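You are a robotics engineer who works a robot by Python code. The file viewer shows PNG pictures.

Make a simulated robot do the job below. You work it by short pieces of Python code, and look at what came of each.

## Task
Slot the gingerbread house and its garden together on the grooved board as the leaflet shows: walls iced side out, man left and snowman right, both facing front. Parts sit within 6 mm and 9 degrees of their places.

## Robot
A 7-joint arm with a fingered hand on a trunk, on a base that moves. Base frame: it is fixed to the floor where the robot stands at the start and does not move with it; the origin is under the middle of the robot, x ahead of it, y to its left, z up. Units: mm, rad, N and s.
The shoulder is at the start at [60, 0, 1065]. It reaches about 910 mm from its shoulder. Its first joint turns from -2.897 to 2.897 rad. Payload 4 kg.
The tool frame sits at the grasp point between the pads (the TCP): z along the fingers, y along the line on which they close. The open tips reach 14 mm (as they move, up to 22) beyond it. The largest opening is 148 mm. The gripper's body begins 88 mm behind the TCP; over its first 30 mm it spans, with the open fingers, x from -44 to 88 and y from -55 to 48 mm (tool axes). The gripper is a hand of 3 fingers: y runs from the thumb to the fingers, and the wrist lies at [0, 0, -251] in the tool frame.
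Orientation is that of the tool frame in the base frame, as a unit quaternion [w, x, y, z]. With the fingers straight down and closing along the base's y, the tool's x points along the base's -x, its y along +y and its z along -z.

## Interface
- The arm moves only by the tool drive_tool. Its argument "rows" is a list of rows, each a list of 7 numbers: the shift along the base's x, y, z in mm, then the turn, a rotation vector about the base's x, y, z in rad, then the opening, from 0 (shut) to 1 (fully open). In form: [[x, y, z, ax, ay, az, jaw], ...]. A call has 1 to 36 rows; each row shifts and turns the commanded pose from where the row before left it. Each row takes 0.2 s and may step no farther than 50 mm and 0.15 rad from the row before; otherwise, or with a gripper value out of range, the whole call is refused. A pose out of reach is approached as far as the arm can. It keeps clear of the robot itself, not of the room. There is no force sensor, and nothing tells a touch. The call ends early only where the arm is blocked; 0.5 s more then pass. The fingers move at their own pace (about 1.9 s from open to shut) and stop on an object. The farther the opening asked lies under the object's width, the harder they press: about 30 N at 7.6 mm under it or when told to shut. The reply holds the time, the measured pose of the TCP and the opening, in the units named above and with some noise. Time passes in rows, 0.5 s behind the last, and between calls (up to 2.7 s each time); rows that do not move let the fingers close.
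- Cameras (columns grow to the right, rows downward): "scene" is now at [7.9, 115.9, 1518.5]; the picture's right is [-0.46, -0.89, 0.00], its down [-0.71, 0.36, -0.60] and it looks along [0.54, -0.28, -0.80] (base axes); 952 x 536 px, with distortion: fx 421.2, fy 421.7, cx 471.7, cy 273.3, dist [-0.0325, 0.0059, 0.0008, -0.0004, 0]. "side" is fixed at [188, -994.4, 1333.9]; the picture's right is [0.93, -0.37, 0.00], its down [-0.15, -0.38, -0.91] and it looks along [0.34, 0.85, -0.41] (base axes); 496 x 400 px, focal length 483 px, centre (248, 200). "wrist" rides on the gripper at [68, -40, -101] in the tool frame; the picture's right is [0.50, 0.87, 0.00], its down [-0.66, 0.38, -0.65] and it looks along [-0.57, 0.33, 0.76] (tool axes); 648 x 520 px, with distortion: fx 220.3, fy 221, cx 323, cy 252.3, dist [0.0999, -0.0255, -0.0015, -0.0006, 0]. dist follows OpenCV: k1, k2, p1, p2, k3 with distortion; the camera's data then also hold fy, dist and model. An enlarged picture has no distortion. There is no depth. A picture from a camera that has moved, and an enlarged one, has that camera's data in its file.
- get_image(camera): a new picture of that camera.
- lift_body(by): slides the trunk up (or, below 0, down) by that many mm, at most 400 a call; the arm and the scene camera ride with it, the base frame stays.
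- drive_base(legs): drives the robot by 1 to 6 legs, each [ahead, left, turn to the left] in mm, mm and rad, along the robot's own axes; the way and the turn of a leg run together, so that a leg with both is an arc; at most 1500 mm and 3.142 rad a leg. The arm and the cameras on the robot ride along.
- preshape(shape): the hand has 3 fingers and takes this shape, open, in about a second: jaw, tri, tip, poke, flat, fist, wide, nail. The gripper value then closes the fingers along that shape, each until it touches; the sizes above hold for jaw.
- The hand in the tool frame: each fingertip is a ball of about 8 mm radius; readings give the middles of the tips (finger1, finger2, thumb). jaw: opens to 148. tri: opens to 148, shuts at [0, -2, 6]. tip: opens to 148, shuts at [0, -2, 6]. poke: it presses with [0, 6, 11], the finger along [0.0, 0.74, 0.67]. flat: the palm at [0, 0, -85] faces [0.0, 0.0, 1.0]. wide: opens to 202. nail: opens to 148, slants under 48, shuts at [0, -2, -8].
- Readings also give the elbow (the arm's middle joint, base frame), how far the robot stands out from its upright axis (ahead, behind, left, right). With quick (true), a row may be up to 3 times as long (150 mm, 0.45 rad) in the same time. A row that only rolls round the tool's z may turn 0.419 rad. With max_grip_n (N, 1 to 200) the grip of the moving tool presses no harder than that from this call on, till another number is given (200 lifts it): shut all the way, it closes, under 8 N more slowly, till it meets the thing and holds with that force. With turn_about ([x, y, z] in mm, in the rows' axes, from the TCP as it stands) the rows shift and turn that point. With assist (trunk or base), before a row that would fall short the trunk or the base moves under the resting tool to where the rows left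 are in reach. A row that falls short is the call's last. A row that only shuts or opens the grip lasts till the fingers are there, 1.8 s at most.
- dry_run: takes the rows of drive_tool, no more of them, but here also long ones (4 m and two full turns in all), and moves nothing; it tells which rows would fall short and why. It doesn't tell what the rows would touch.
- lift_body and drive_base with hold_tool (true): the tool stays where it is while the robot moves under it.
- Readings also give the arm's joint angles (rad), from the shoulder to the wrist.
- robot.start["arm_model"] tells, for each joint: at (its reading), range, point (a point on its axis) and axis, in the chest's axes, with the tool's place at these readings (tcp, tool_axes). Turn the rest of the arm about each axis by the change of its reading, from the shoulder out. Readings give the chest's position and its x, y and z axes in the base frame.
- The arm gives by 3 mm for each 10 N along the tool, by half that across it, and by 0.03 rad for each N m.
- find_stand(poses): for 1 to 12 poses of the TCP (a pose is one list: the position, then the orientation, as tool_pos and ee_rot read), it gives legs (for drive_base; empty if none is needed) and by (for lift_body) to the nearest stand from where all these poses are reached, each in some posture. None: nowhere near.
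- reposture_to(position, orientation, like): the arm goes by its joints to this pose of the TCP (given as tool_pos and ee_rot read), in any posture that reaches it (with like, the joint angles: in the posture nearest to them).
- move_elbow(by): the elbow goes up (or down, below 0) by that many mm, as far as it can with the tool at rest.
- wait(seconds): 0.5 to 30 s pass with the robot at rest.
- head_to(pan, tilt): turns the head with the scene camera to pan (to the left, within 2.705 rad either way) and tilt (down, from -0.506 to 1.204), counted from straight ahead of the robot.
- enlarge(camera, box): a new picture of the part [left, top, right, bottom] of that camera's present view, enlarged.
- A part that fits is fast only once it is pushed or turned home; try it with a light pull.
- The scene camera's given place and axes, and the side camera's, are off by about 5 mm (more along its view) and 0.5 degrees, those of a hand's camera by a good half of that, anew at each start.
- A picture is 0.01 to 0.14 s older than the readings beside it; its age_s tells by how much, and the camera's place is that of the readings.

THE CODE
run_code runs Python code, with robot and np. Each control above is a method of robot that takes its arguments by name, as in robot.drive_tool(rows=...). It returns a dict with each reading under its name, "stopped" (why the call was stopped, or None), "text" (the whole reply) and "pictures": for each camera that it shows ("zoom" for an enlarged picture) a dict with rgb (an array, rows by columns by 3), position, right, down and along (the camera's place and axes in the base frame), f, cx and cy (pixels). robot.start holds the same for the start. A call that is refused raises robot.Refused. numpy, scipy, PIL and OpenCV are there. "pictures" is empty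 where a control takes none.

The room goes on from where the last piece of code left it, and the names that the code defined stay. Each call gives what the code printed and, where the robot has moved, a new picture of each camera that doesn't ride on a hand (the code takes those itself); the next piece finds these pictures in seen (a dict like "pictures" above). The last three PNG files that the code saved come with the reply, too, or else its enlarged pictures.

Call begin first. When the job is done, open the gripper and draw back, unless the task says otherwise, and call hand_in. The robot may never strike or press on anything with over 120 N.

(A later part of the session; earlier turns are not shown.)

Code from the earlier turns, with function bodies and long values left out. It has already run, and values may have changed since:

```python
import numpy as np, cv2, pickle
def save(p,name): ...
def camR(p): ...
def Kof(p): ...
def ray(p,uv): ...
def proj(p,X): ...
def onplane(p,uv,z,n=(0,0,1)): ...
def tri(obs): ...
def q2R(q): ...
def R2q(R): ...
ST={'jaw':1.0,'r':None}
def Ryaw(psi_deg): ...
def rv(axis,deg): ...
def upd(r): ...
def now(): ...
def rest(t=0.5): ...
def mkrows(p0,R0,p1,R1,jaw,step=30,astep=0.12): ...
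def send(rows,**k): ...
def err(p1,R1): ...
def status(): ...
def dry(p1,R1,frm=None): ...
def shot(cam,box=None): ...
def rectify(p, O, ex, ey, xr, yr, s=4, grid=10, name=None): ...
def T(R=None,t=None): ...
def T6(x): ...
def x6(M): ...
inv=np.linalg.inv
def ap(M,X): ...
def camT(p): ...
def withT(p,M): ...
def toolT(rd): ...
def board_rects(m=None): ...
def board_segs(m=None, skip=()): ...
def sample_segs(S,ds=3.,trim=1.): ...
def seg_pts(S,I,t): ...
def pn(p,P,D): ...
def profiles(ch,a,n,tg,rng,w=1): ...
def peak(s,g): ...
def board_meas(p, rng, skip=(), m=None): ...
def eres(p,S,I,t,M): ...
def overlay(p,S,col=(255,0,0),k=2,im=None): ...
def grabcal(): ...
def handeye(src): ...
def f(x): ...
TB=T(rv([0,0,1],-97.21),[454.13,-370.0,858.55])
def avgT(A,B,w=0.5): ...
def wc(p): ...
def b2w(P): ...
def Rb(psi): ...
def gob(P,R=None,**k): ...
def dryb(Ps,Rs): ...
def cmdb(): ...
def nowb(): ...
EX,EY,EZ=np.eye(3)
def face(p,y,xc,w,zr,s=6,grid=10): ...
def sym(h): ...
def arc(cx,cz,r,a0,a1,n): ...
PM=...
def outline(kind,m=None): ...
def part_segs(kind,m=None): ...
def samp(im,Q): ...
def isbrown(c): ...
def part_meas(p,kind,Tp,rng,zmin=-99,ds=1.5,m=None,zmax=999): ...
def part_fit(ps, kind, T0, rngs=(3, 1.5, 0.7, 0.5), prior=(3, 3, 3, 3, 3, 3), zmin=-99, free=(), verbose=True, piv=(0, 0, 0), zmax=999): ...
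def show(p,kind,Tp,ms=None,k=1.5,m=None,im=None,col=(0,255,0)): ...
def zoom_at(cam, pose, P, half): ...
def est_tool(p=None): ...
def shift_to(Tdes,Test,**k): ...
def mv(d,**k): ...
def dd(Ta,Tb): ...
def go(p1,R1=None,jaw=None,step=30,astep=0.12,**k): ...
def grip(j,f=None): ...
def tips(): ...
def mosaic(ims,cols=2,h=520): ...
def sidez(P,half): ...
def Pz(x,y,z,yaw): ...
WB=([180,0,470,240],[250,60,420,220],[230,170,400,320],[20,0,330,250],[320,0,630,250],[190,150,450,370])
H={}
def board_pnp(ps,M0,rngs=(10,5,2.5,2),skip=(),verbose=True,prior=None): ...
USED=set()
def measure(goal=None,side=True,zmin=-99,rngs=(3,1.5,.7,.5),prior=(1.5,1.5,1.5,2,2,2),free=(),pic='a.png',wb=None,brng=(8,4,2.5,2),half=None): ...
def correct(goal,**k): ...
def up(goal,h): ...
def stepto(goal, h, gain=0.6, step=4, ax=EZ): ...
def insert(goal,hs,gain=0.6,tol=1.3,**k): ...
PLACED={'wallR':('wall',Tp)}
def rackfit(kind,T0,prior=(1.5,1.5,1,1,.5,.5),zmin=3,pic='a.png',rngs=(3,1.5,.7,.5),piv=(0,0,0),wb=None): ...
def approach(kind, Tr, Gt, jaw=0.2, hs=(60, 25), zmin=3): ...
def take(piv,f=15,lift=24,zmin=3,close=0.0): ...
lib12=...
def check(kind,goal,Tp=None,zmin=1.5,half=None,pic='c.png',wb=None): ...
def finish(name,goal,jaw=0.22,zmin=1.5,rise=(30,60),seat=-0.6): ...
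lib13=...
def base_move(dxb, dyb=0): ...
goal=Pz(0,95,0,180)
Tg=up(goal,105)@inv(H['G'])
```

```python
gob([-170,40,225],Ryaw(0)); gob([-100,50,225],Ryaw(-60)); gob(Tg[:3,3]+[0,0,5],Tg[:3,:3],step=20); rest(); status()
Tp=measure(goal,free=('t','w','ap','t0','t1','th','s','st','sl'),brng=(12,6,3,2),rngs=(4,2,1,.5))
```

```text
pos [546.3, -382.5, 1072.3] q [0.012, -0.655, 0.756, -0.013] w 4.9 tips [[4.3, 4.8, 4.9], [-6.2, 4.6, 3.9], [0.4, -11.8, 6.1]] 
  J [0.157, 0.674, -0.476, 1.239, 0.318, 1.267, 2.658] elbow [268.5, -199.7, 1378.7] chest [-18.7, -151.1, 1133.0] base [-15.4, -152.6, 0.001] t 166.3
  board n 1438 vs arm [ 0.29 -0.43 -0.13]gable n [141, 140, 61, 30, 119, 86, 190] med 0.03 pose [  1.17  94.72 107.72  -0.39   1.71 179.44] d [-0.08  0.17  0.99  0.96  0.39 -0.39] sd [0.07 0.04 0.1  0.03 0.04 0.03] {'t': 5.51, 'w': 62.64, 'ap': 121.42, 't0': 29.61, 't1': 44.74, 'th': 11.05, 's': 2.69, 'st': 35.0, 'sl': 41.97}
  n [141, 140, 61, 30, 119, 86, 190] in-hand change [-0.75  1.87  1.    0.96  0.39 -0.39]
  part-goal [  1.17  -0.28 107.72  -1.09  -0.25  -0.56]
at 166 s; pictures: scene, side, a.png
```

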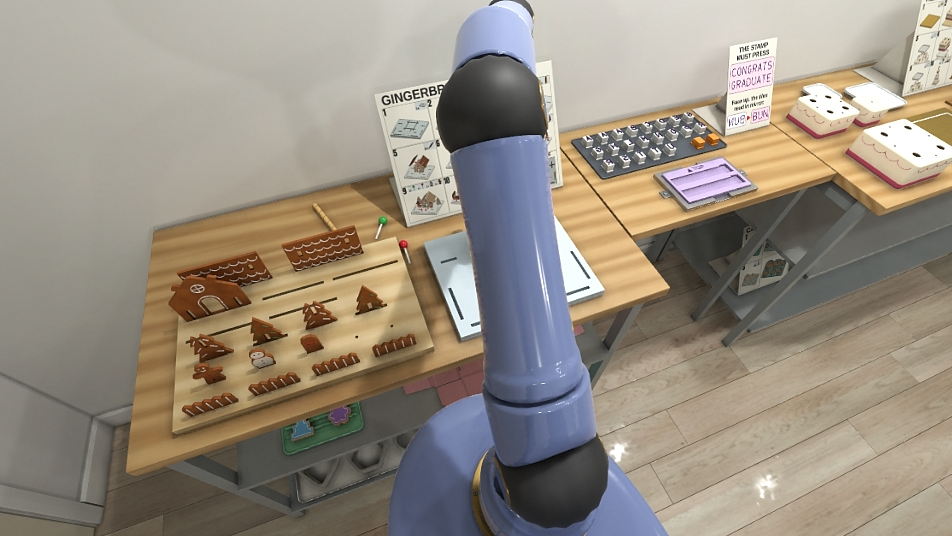

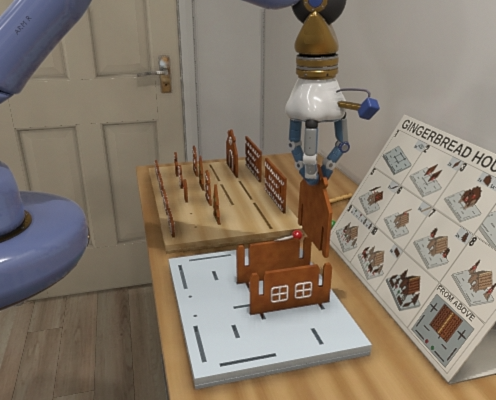

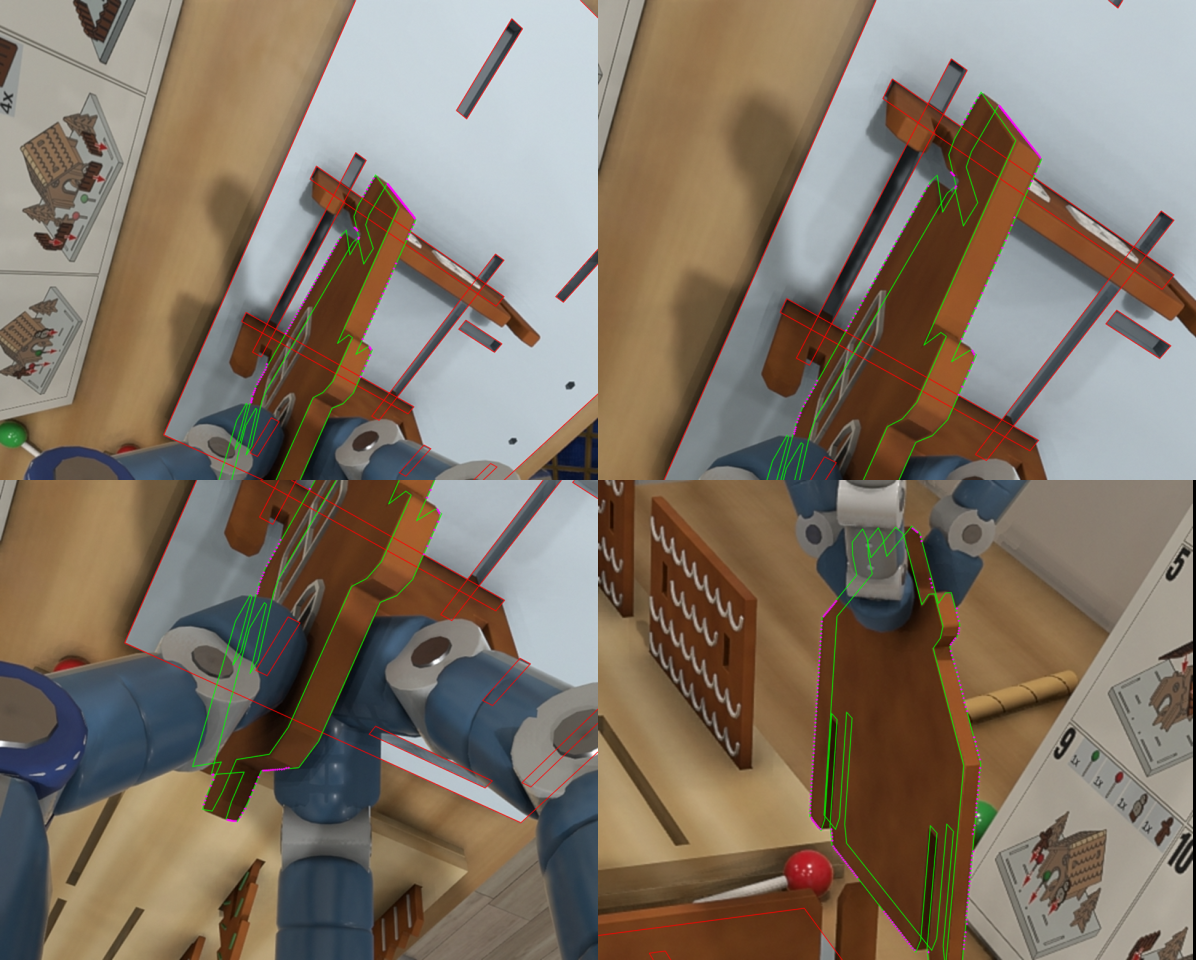

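```python
PM['gable'].update(t=5.6,w=62.75,ap=121.5,t0=29.6,t1=44.7,s=3.85)
s=open('lib7.py').read().replace("(45-g.s-3,-g.d),(45-g.s,-g.d+6)","(45-g.s-g.c,-g.d),(45-g.s,-g.d+g.ch)").replace("(45+g.s,-g.d+6),(45+g.s+3,-g.d)","(45+g.s,-g.d+g.ch),(45+g.s+g.c,-g.d)")
open('lib7.py','w').write(s); PM0=PM; exec(s); PM=PM0; PM['gable'].update(c=1.5,ch=3)
Tp=measure(goal,free=('c','ch'),pic=None); PM['gable'].update(c=H['m']['c'],ch=H['m']['ch'])
stepto(goal,92,gain=1,step=6); measure(goal,pic=None)
print(insert(goal,(80,64,52,47.5),tol=2))
```

```text
board n 1444 vs arm [ 0.28 -0.44 -0.12]gable n [144, 142, 62, 33, 121, 88, 187] med 0.03 pose [  1.02  94.71 107.67  -0.3    1.77 179.39] d [ 0.05 -0.05 -0.05  0.04 -0.06 -0.04] sd [0.04 0.03 0.05 0.02 0.03 0.02] {'c': 3.41, 'ch': 5.57}
  n [144, 142, 62, 33, 121, 88, 187] in-hand change [ 0.15  0.01 -0.05  0.04 -0.06 -0.04]
  part-goal [  1.02  -0.29 107.67  -1.13  -0.19  -0.6 ]
  board n 1438 vs arm [-0.36 -0.83  0.08]  n [142, 141, 63, 32, 119, 88, 163] in-hand change [-0.04  0.13 -0.05  0.07  0.04 -0.  ]
  part-goal [ 0.73  0.1  92.27 -0.1  -0.06 -0.15]
  board n 1419 vs arm [-0.34 -0.16 -0.06]  n [135, 140, 62, 24, 119, 82, 147] in-hand change [-0.01  0.02 -0.01  0.01  0.01 -0.01]
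  part-goal [ 0.7   0.   80.13 -0.12 -0.07 -0.16]
  board n 1245 vs arm [-0.07 -1.08 -0.42]  n [142, 126, 50, 18, 132, 74, 111] in-hand change [-0.06 -0.01 -0.09 -0.02  0.06 -0.01]
  part-goal [-1.44  0.41 63.59  0.06  0.34 -0.18]
  board n 1228 vs arm [ 0.23 -0.37  0.42]  n [136, 135, 62, 21, 120, 86, 98] in-hand change [-0.01  0.1  -0.05  0.06  0.    0.01]
  part-goal [-0.93 -1.1  53.65 -0.    0.34 -0.17]
  board n 1214 vs arm [ 0.23 -0.1   0.05]  n [136, 134, 61, 26, 117, 85, 84] in-hand change [ 0.03  0.04  0.03  0.03 -0.02  0.  ]
  part-goal [-0.06 -1.14 47.15 -0.23 -0.11  0.33]
True
at 174 s; pictures: scene, side, a.png
```

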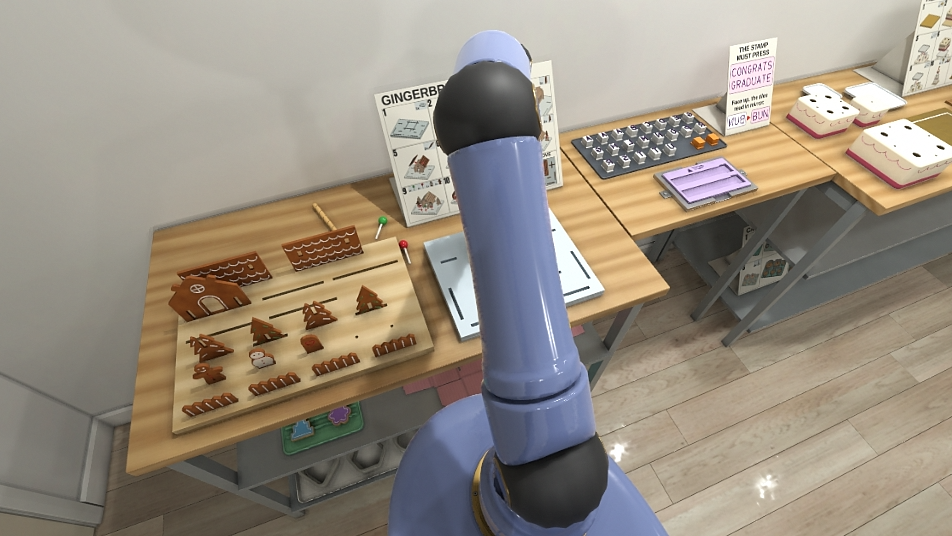

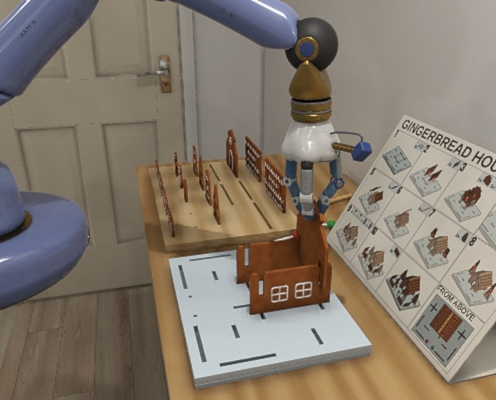

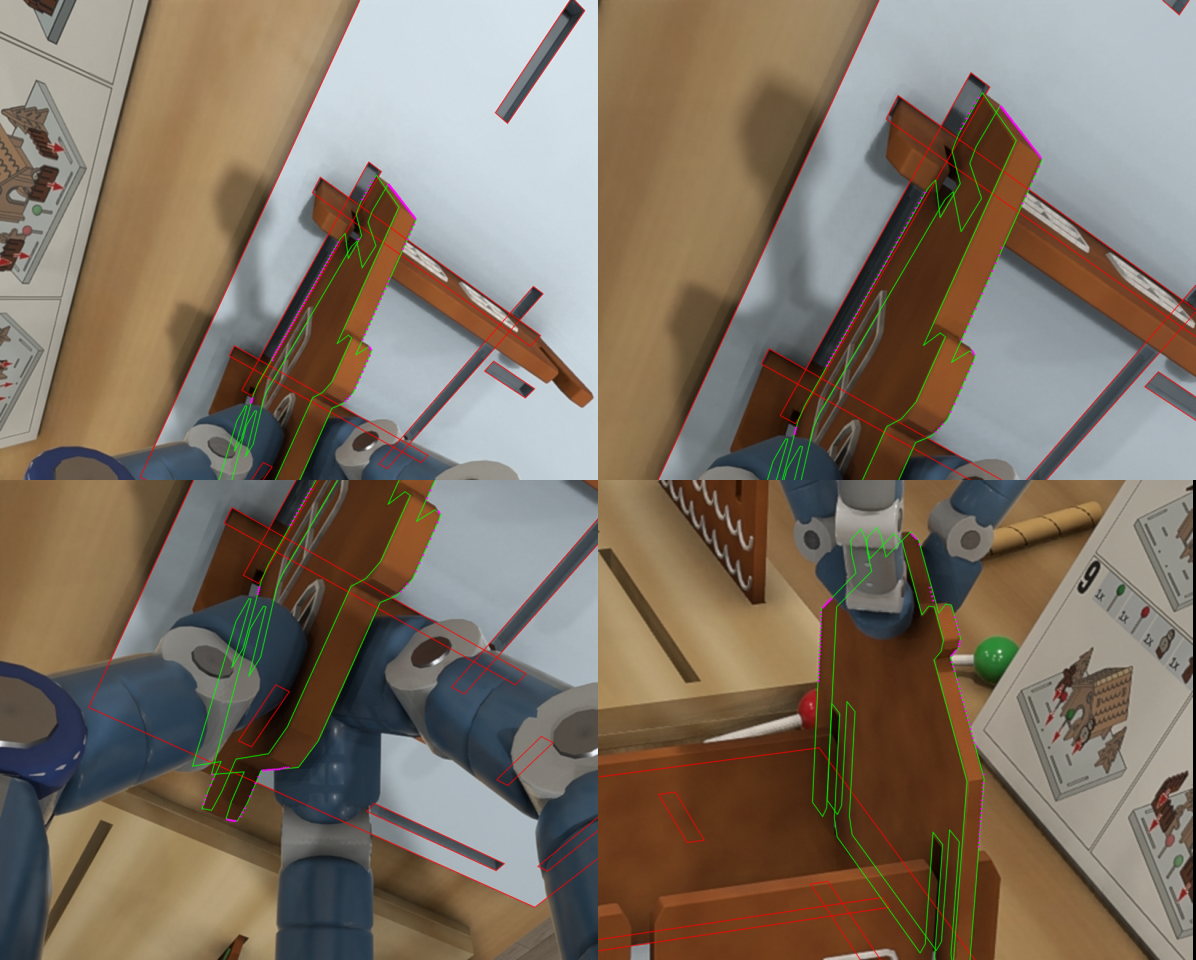

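```python
print(insert(goal,(42,36,30,23,17,14.3),tol=2))
```

```text
board n 1122 vs arm [ 0.13 -0.04  0.26]  n [110, 109, 54, 12, 103, 71, 80] in-hand change [-0.01 -0.03 -0.02 -0.02  0.   -0.02]
  part-goal [ 0.68  1.65 41.61  0.23 -0.3   0.28]
  board n 1156 vs arm [-0.05 -0.08  0.48]  n [99, 129, 57, 0, 99, 65, 71] in-hand change [ 0.01  0.06 -0.01  0.03 -0.    0.03]
  part-goal [-0.05 -0.25 36.02  0.17 -0.29 -0.19]
  board n 1100 vs arm [0.67 0.09 0.47]  n [95, 91, 52, 0, 96, 63, 64] in-hand change [ 0.29 -0.07  0.06 -0.02 -0.17 -0.02]
  part-goal [ 1.06 -0.02 30.17 -0.12  0.53 -0.21]
  board n 1057 vs arm [-0.15 -0.84 -0.12]  n [96, 94, 51, 0, 94, 63, 60] in-hand change [-0.18 -0.33 -0.06 -0.21  0.12 -0.21]
  part-goal [ 0.71 -0.26 23.39 -0.07 -0.07  0.08]
  board n 1020 vs arm [ 0.9   0.36 -0.4 ]  n [96, 92, 51, 4, 93, 63, 53] in-hand change [ 0.03  0.26 -0.04  0.15 -0.01  0.11]
  part-goal [ 0.66 -0.4  17.13 -0.23 -0.06  0.19]
  board n 1004 vs arm [ 0.62 -1.09 -0.81]  n [136, 133, 69, 32, 111, 95, 46] in-hand change [-0.14  0.32  0.03  0.17  0.08  0.07]
  part-goal [ 0.25  0.81 13.74  0.06 -0.31 -0.24]
True
at 181 s; pictures: scene, side, a.png
```

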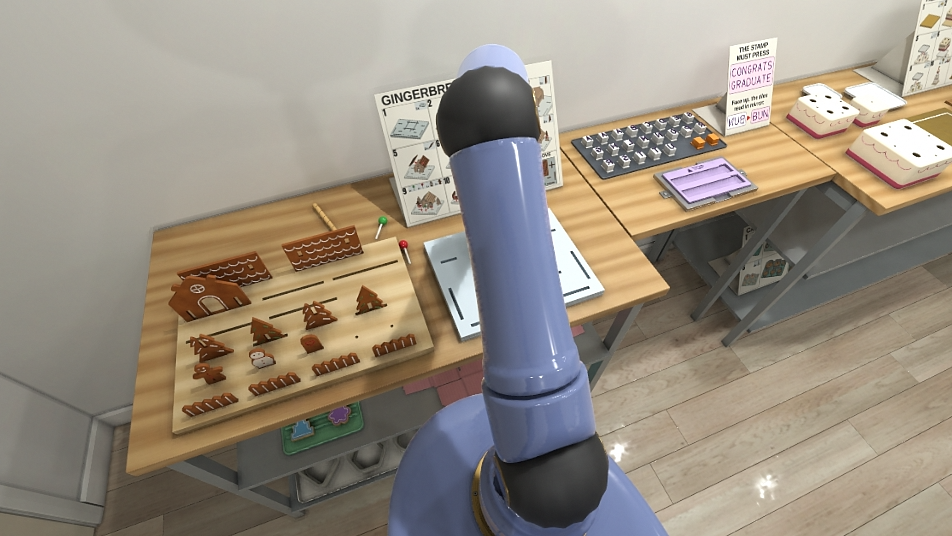

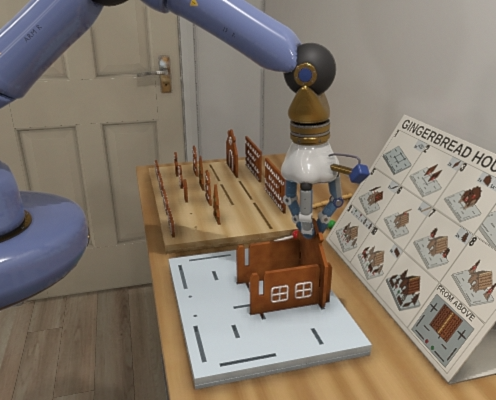

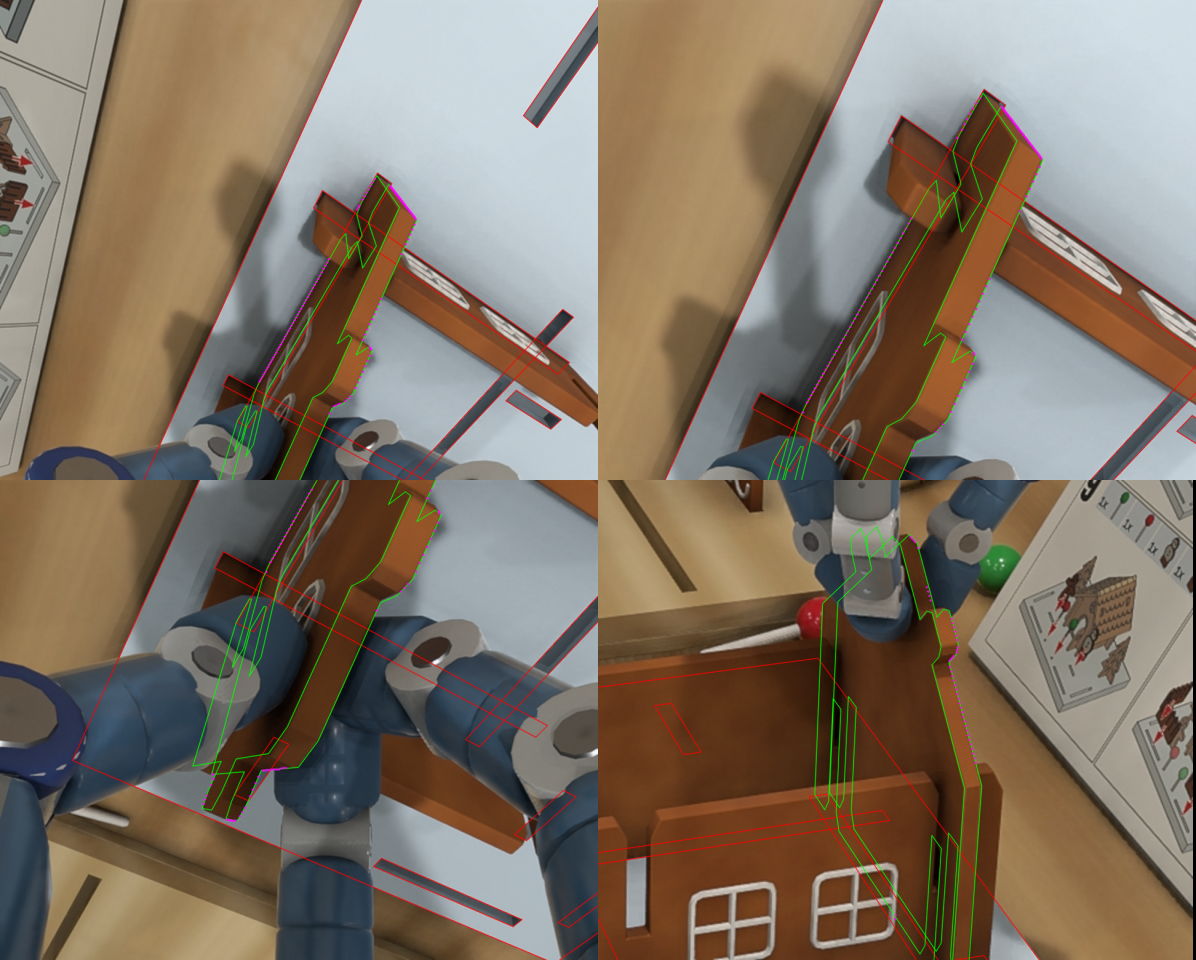

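```python
if insert(goal,(10.5,6,1.5),pic='a.png'): finish('gB',goal,rise=(30,40))
```

```text
board n 994 vs arm [ 0.23 -0.22  0.49]  n [82, 80, 50, 1, 83, 62, 42] in-hand change [-0.08 -0.29  0.04 -0.16  0.03 -0.08]
  part-goal [-0.12  0.3  10.44  0.37  0.13  0.17]
  board n 960 vs arm [ 0.04 -0.29 -0.75]  n [79, 74, 50, 0, 79, 62, 39] in-hand change [-0.4   0.22 -0.02  0.12  0.25  0.05]
  part-goal [-0.52  0.26  5.93 -0.13 -0.03 -0.12]
  board n 883 vs arm [1.3  0.32 0.23]  n [75, 72, 43, 0, 75, 54, 37] in-hand change [ 0.36 -0.02 -0.05 -0.02 -0.23  0.03]
  part-goal [ 0.05 -0.38  1.03 -0.1   0.21 -0.09]
  board n 894 vs arm [ 1.5  -0.54 -0.58]  n [73, 71, 42, 0, 73, 53, 39] in-hand change [-0.23 -0.04  0.11 -0.02  0.13 -0.04]
  part-goal [ 0.3  -0.25  0.2  -0.06  0.06 -0.13]
  board n 847 vs arm [-0.46 -0.33 -0.28]  n [84, 67, 56, 12, 73, 63, 52] in-hand change [-0.15 -0.14  0.61 -0.17  0.05 -0.03]
  part-goal [ 0.35 -0.05  0.22  0.1   0.02 -0.16]
  FINAL gable [ 0.34 -0.28  0.18 -0.    0.07 -0.14] n [100, 95, 25, 19, 82, 38, 76]
at 190 s; pictures: scene, side, a.png, c.png
```

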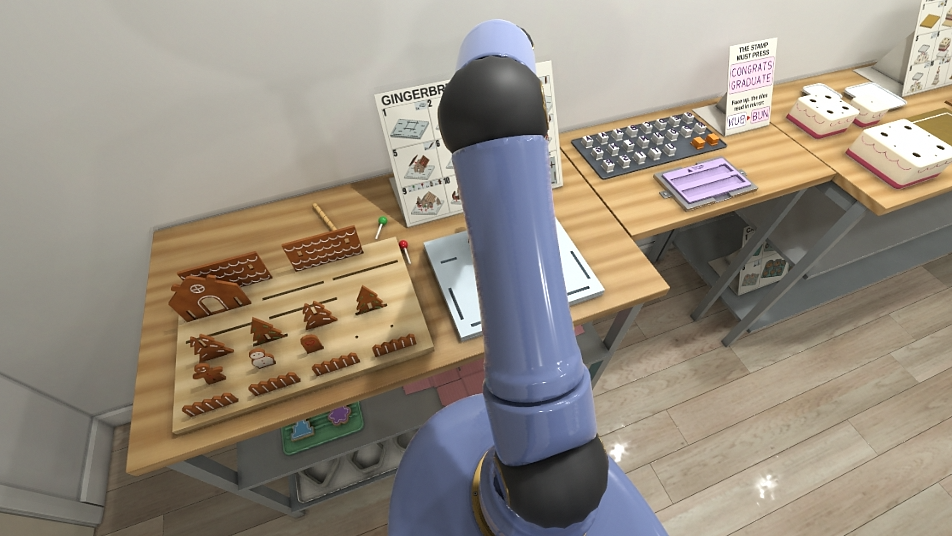

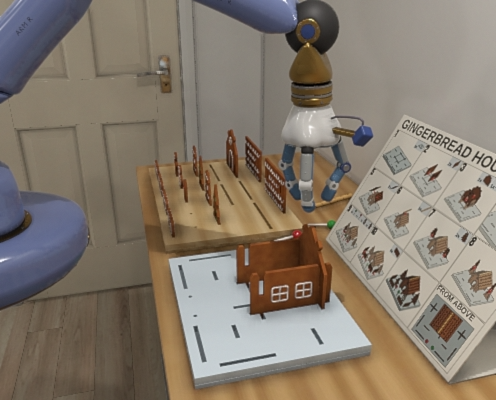

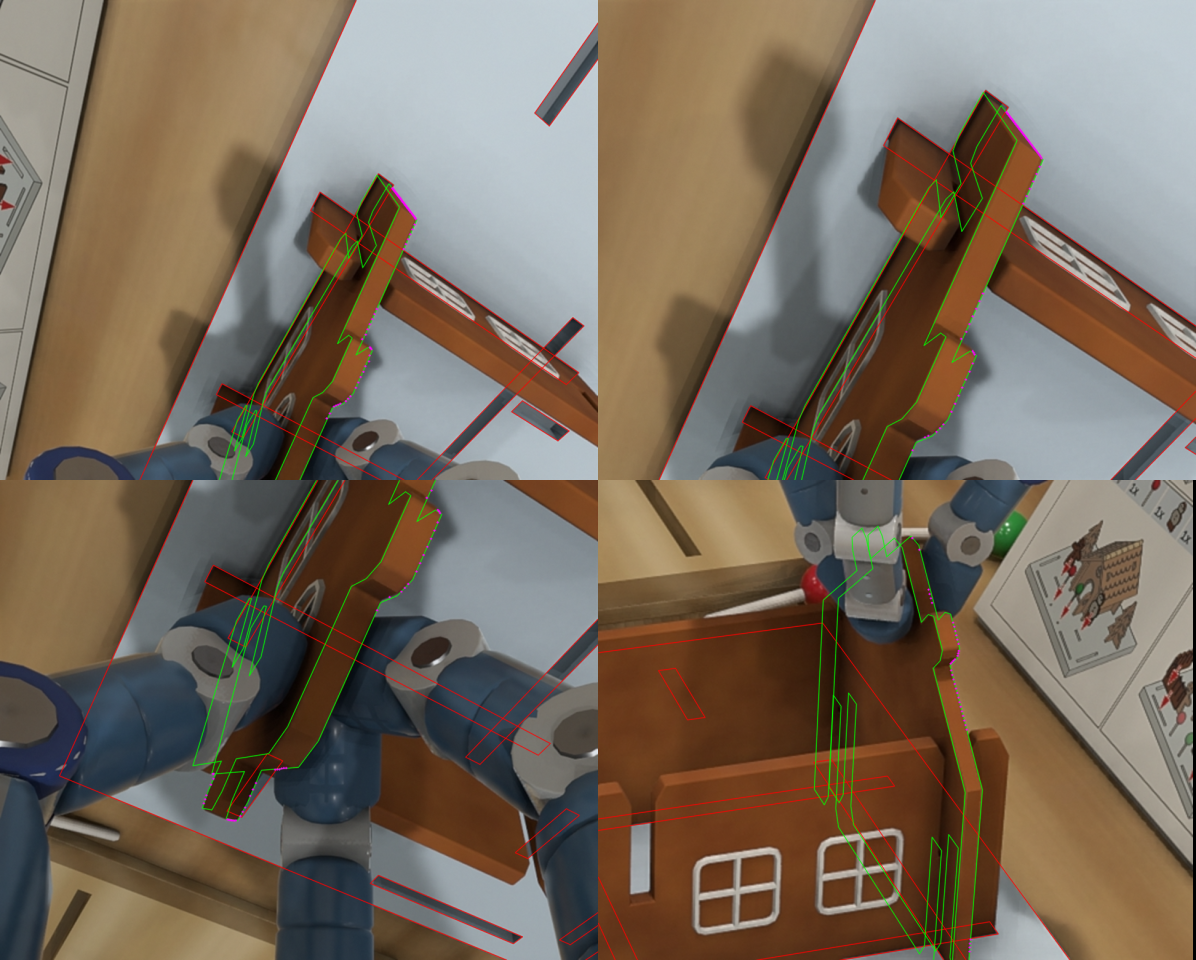

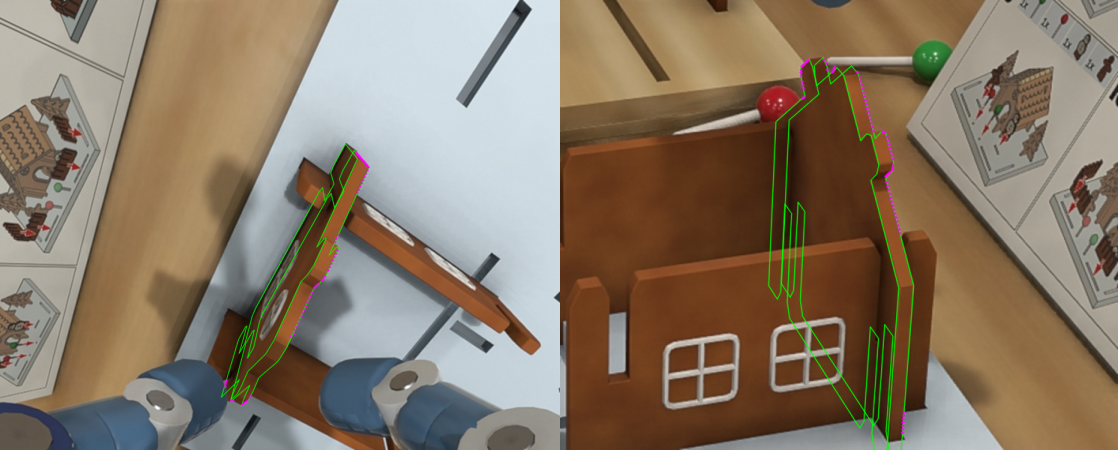

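```python
gob([-100,40,200],Ryaw(-30)); gob([-250,30,200],Ryaw(60))
base_move(-180)
gob([-604,101,190],Ryaw(90)); status()
approach('gable',Pz(-604,98,0,0),T(Ryaw(90),[0,3.0,107]),hs=(60,28))
```

```text
base [-15.4, -152.6, 0.001] -> [4.1, 30.4, -0.002] tool moved [-181.41    0.64    1.  ] None
pos [629.8, 215.9, 1045.4] q [0.004, 0.751, 0.66, -0.004] w 32.9 tips [[20.7, 11.8, 5.3], [-19.5, 11.6, 5.5], [-0.1, -23.7, 6.3]] 
  J [-0.218, 0.838, 0.215, 0.97, -0.173, 1.351, 0.534] elbow [331.0, 96.6, 1331.7] chest [4.7, 30.2, 1134.8] base [4.1, 30.4, -0.002] t 199.8
  rackfit n [121, 93, 69] part [-0.57  0.12  0.78 -0.06  0.02 -0.03]
  above [ 0.7  -0.57 27.91  0.34 -0.12  0.15]
  rackfit n [84, 73, 74] part [-1.28  0.24  1.67 -0.01  0.07 -0.06]
  at [-0.34 -1.13 -1.59 -0.1   0.1   0.16]
  rackfit n [89, 79, 74] part [-0.89  1.14  1.03 -0.03 -0.03 -0.12]
  at [-0.26 -0.07  0.1  -0.12  0.05  0.1 ]
at 205 s; pictures: scene, side, a.png
```

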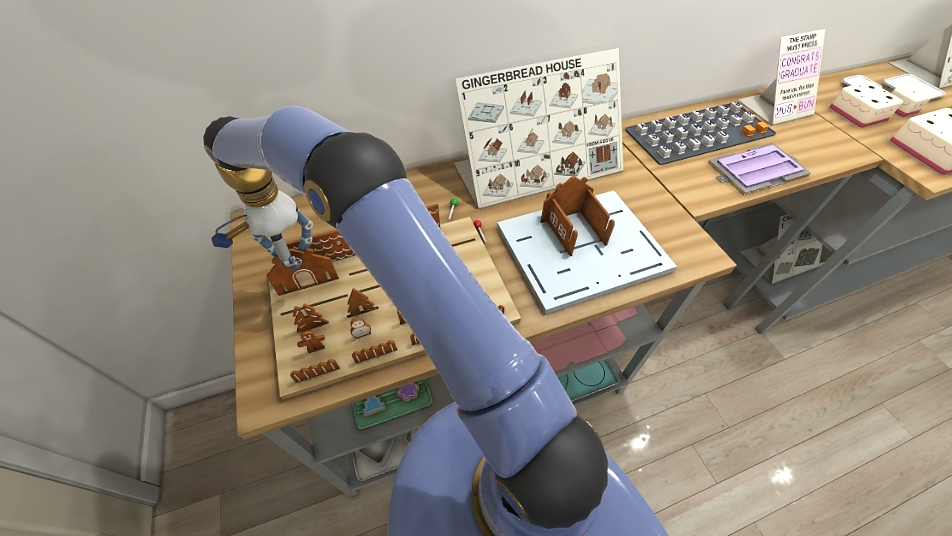

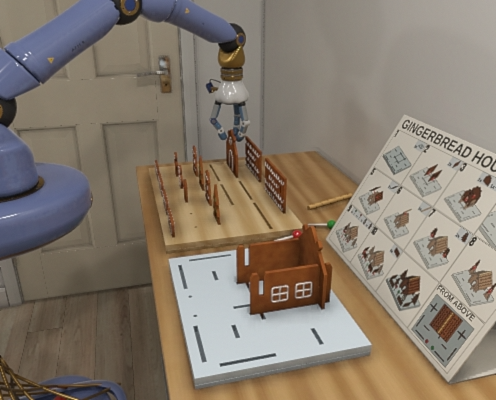

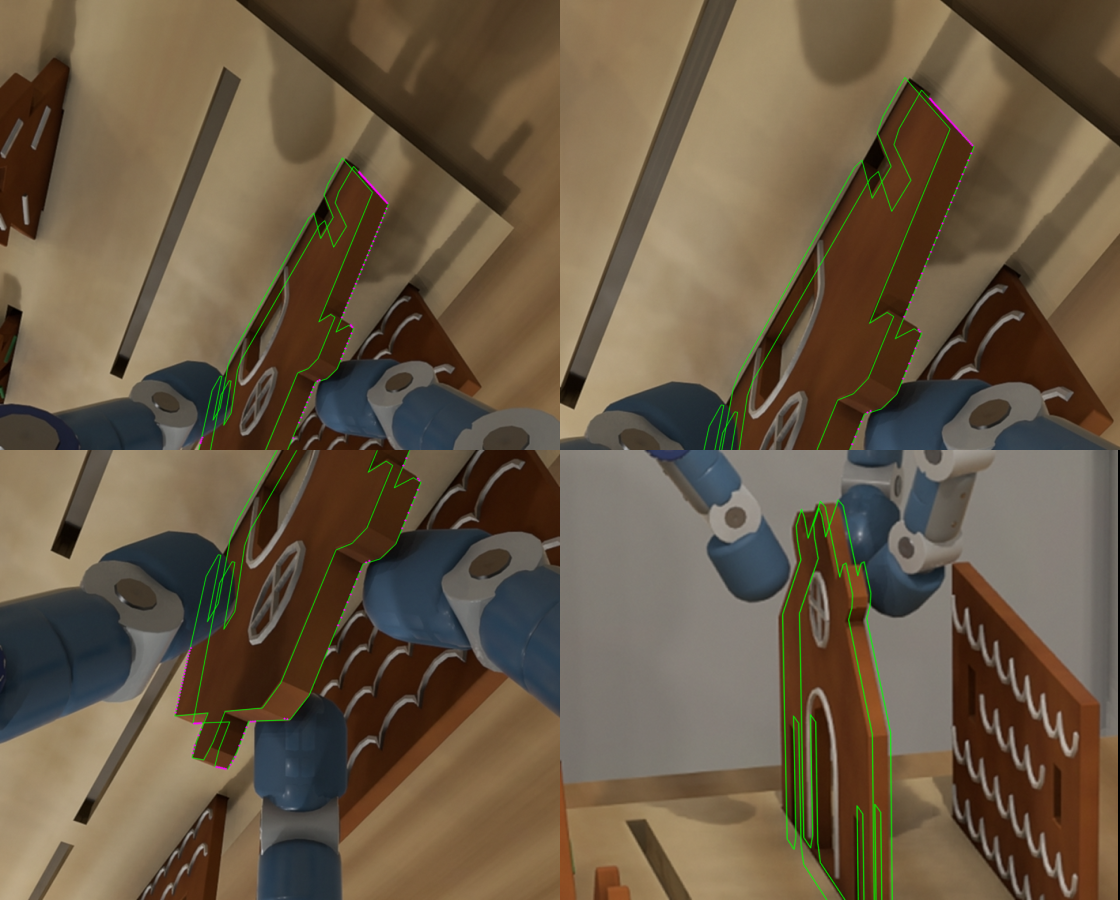

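```python
take((0,0,101)); print('G',x6(H['G']))
gob([-595,75,225],Ryaw(90),step=20); gob([-380,10,225],Ryaw(90))
base_move(180)
goal=Pz(0,-5,0,0); Tg=up(goal,108)@inv(H['G'])
gob(Tg[:3,3]+[0,0,5],Tg[:3,:3],step=20); rest(); status()
measure(goal,brng=(12,6,3,2),rngs=(4,2,1,.5),pic=None)
stepto(goal,92,gain=1,step=6); measure(goal,pic=None)
print(insert(goal,(80,64,52,47.5),tol=2,pic='b.png'))
```

```text
w 5.6 [[5.7, 4.9, 4.7], [-6.5, 5.4, 4.3], [-0.2, -12.2, 5.9]]
  rackfit n [88, 82, 68] part [-0.66  0.41  1.13  0.97  0.53  0.  ]
w 6.0 [[5.7, 4.9, 4.7], [-6.5, 5.4, 4.3], [-0.2, -12.2, 5.9]]
  rackfit n [180, 179, 70] part [-0.01  2.1   0.13  1.17  0.06  0.24]
G [   0.32   -0.2   105.84   -0.05 -179.45    3.49]
base [4.1, 30.4, -0.002] -> [-15.1, -152.0, 0.003] tool moved [183.43   0.93   0.7 ] None
pos [453.7, -369.6, 1074.0] q [-0.003, 0.752, 0.658, -0.016] w 6.0 tips [[5.7, 4.9, 4.7], [-6.5, 5.4, 4.3], [-0.2, -12.2, 5.9]] 
  J [0.49, 0.394, 0.021, 1.621, -0.038, 1.145, -0.325] elbow [187.9, -225.5, 1430.7] chest [-16.0, -150.7, 1133.4] base [-15.1, -152.1, 0.003] t 219.4
  board n 1215 vs arm [0.   0.54 0.57]  n [149, 140, 58, 31, 128, 81, 147] in-hand change [-0.41  0.35 -0.11  0.16  0.27  0.12]
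  part-goal [  0.48   2.68 109.89   0.88  -0.37  -0.1 ]
  board n 1191 vs arm [-0.26  0.59  0.37]  n [143, 136, 65, 34, 120, 89, 127] in-hand change [-0.    0.04 -0.    0.03 -0.   -0.01]
  part-goal [-0.25  0.39 91.57 -0.08 -0.03 -0.11]
  board n 1147 vs arm [-1.34  0.47  0.45]  n [151, 147, 60, 27, 135, 82, 115] in-hand change [-0.    0.    0.    0.01  0.    0.  ]
  part-goal [-0.09 -0.4  80.26 -0.07 -0.02 -0.1 ]
  board n 1031 vs arm [-0.09  0.38 -0.19]  n [124, 122, 54, 24, 115, 81, 93] in-hand change [-0.03 -0.03 -0.01  0.    0.03 -0.05]
  part-goal [-1.53 -0.7  63.15 -0.07  0.01 -0.15]
  board n 967 vs arm [-0.04 -0.39  0.15]  n [127, 132, 66, 25, 114, 82, 72] in-hand change [-0.01  0.03 -0.03  0.01  0.    0.01]
  part-goal [-0.25  0.05 52.67 -0.06  0.03  0.36]
  board n 904 vs arm [ 0.07  0.19 -0.73]  n [117, 119, 60, 18, 111, 76, 62] in-hand change [-0.01  0.01  0.02  0.02  0.01 -0.01]
  part-goal [-0.59 -0.38 47.63 -0.01  0.01 -0.16]
True
at 227 s; pictures: scene, side, a.png, b.png
```

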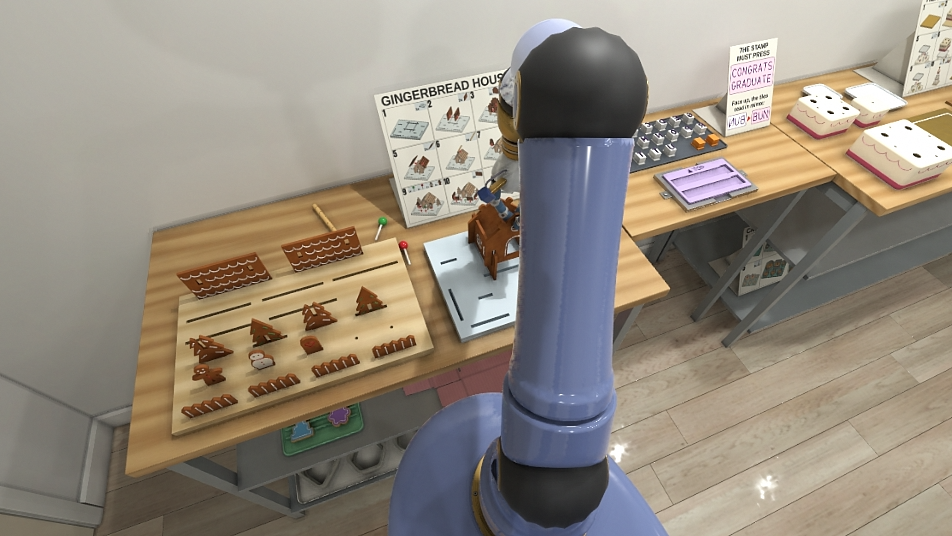

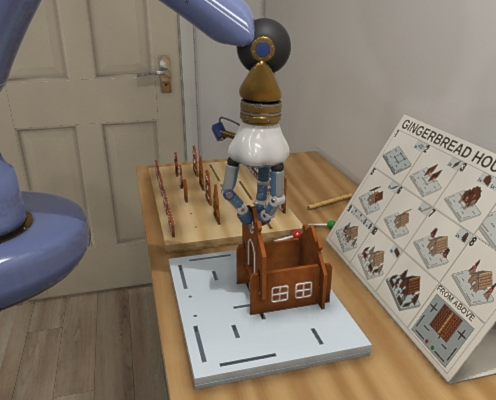

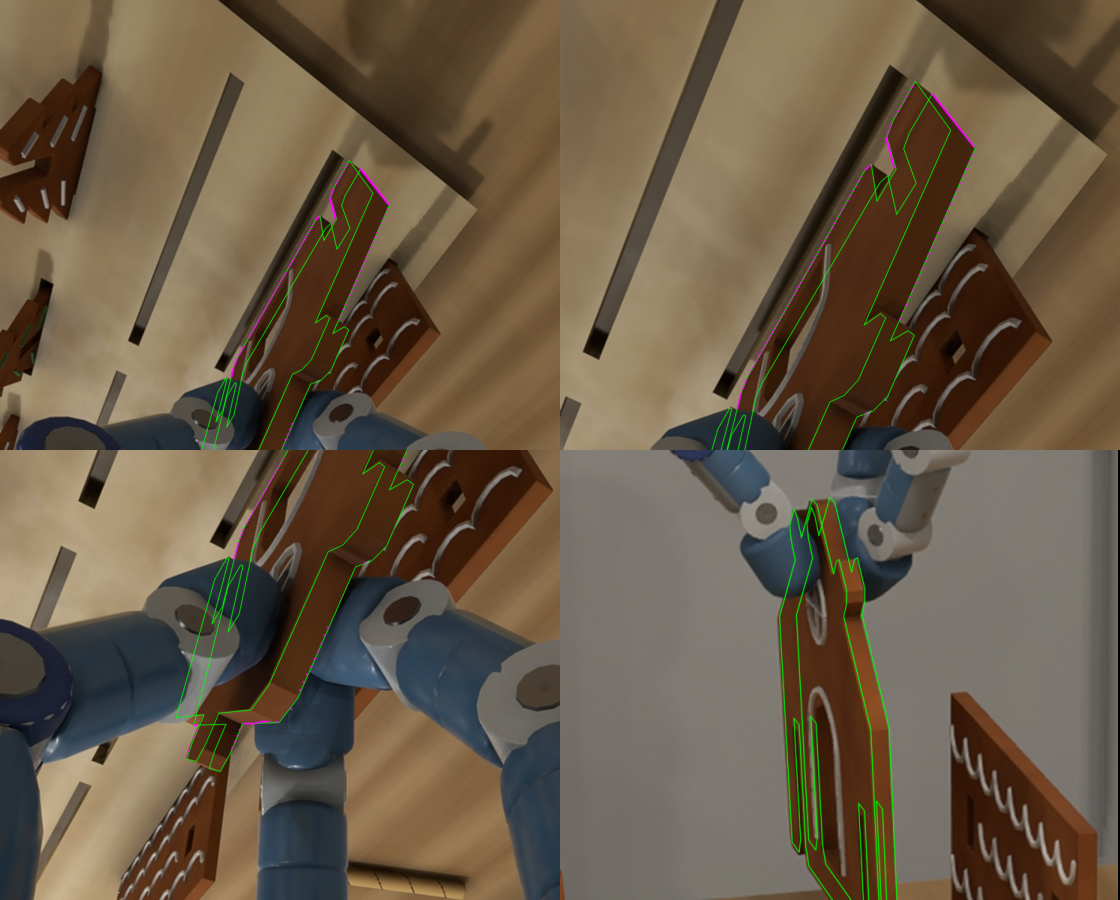

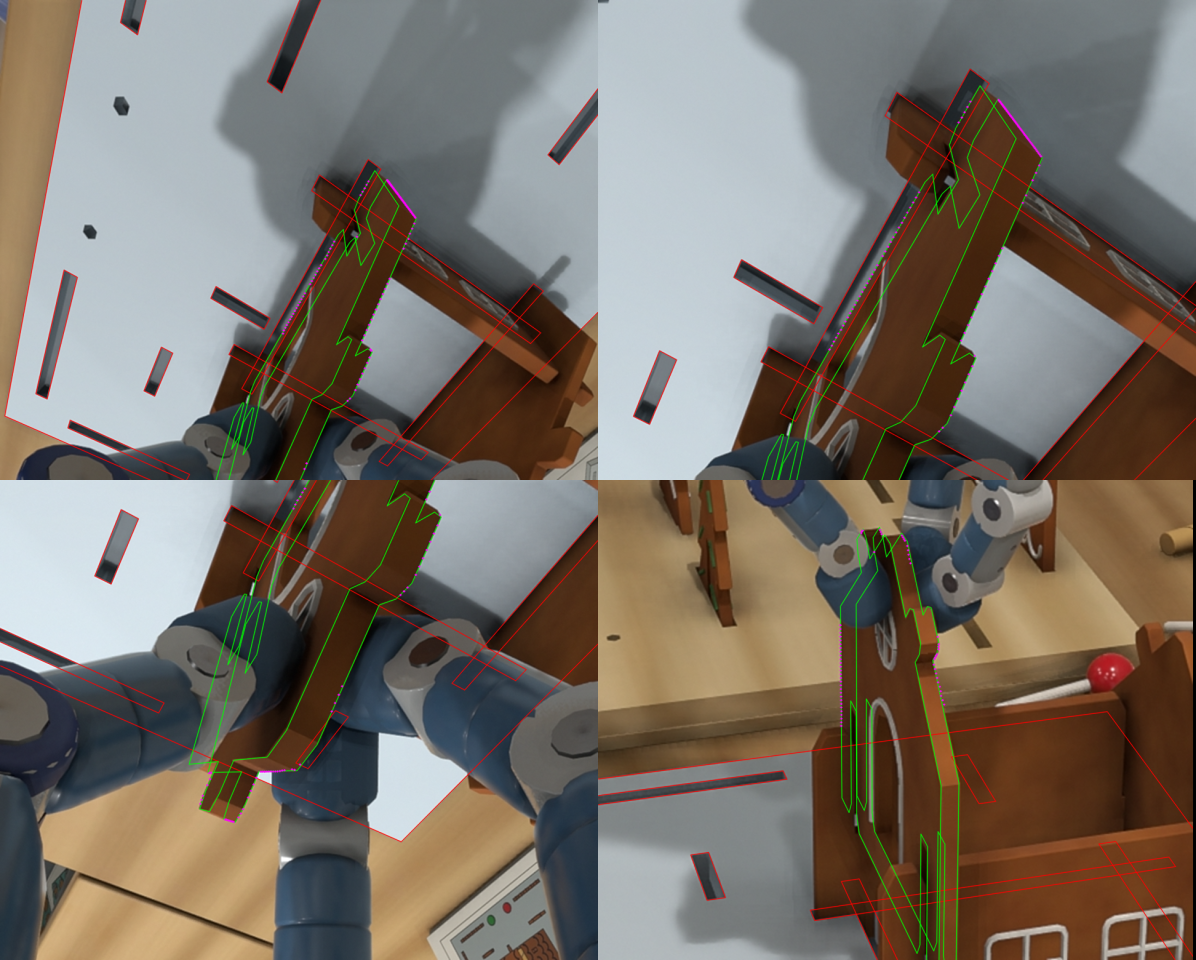

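```python
if insert(goal,(42,36,30,23,17,14.3,10.5,6,1.5),tol=1.5,pic=None): finish('gF',goal,rise=(30,40))
```

```text
board n 855 vs arm [-1.27 -0.65  0.49]  n [113, 122, 59, 18, 108, 75, 56] in-hand change [-0.01  0.01 -0.01  0.    0.01  0.01]
  part-goal [ 0.53  0.02 41.47 -0.03  0.02 -0.14]
  board n 806 vs arm [-0.59  0.16 -1.  ]  n [106, 121, 59, 7, 105, 70, 47] in-hand change [ 0.01  0.02  0.01  0.02 -0.02  0.  ]
  part-goal [-0.64 -0.04 35.63 -0.01  0.   -0.14]
  board n 778 vs arm [-1.33  0.13  0.26]  n [100, 95, 57, 3, 101, 68, 39] in-hand change [-0.15 -0.03  0.04  0.03  0.08 -0.18]
  part-goal [ 0.1  -0.22 31.04  0.01  0.09  0.18]
  board n 727 vs arm [-0.28  0.06  0.18]  n [105, 99, 60, 3, 100, 69, 28] in-hand change [ 0.01 -0.33  0.03 -0.18 -0.02 -0.06]
  part-goal [-0.41  0.23 22.71 -0.17  0.06  0.12]
  board n 702 vs arm [-0.71  0.04 -0.24]  n [123, 121, 71, 18, 110, 84, 29] in-hand change [-0.56 -0.15 -0.01 -0.08  0.34  0.02]
  part-goal [ 0.21  0.61 16.84 -0.01  0.32 -0.21]
  board n 690 vs arm [-0.27  0.01 -0.12]  n [132, 135, 75, 31, 113, 98, 26] in-hand change [ 0.14  0.25 -0.03  0.14 -0.08  0.13]
  part-goal [ 0.15  0.61 14.01  0.14  0.23 -0.08]
  board n 697 vs arm [-0.21  0.76  0.38]  n [87, 85, 60, 3, 88, 68, 22] in-hand change [ 0.24  0.18 -0.01  0.11 -0.14 -0.02]
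  part-goal [ 0.06 -0.08 10.55  0.25  0.09 -0.1 ]
  board n 699 vs arm [0.22 0.62 0.83]  n [80, 77, 59, 3, 82, 68, 18] in-hand change [-0.01  0.29 -0.02  0.18  0.01 -0.07]
  part-goal [-0.32 -0.1   5.88  0.26 -0.18  0.16]
  board n 678 vs arm [-0.02  0.23 -0.46]  n [76, 74, 60, 3, 79, 68, 28] in-hand change [-1.16 -0.28  0.02 -0.16  0.68 -0.06]
  part-goal [0.3  0.25 1.39 0.11 0.52 0.11]
  board n 680 vs arm [ 0.53 -0.44  0.48]  n [75, 72, 57, 3, 79, 61, 26] in-hand change [ 0.99  0.12  0.24  0.08 -0.55 -0.02]
  part-goal [-0.13  0.21  0.64  0.22 -0.08  0.07]
  board n 650 vs arm [-0.08  0.44 -0.01]  n [74, 69, 58, 2, 73, 62, 48] in-hand change [ 0.12  0.09  1.1  -0.11 -0.05 -0.03]
  part-goal [-0.08  0.27  0.59  0.07 -0.11  0.06]
  FINAL gable [-0.16  0.35  0.53  0.05  0.06  0.21] n [99, 93, 23, 16, 84, 35, 61]
at 244 s; pictures: scene, side, c.png
```

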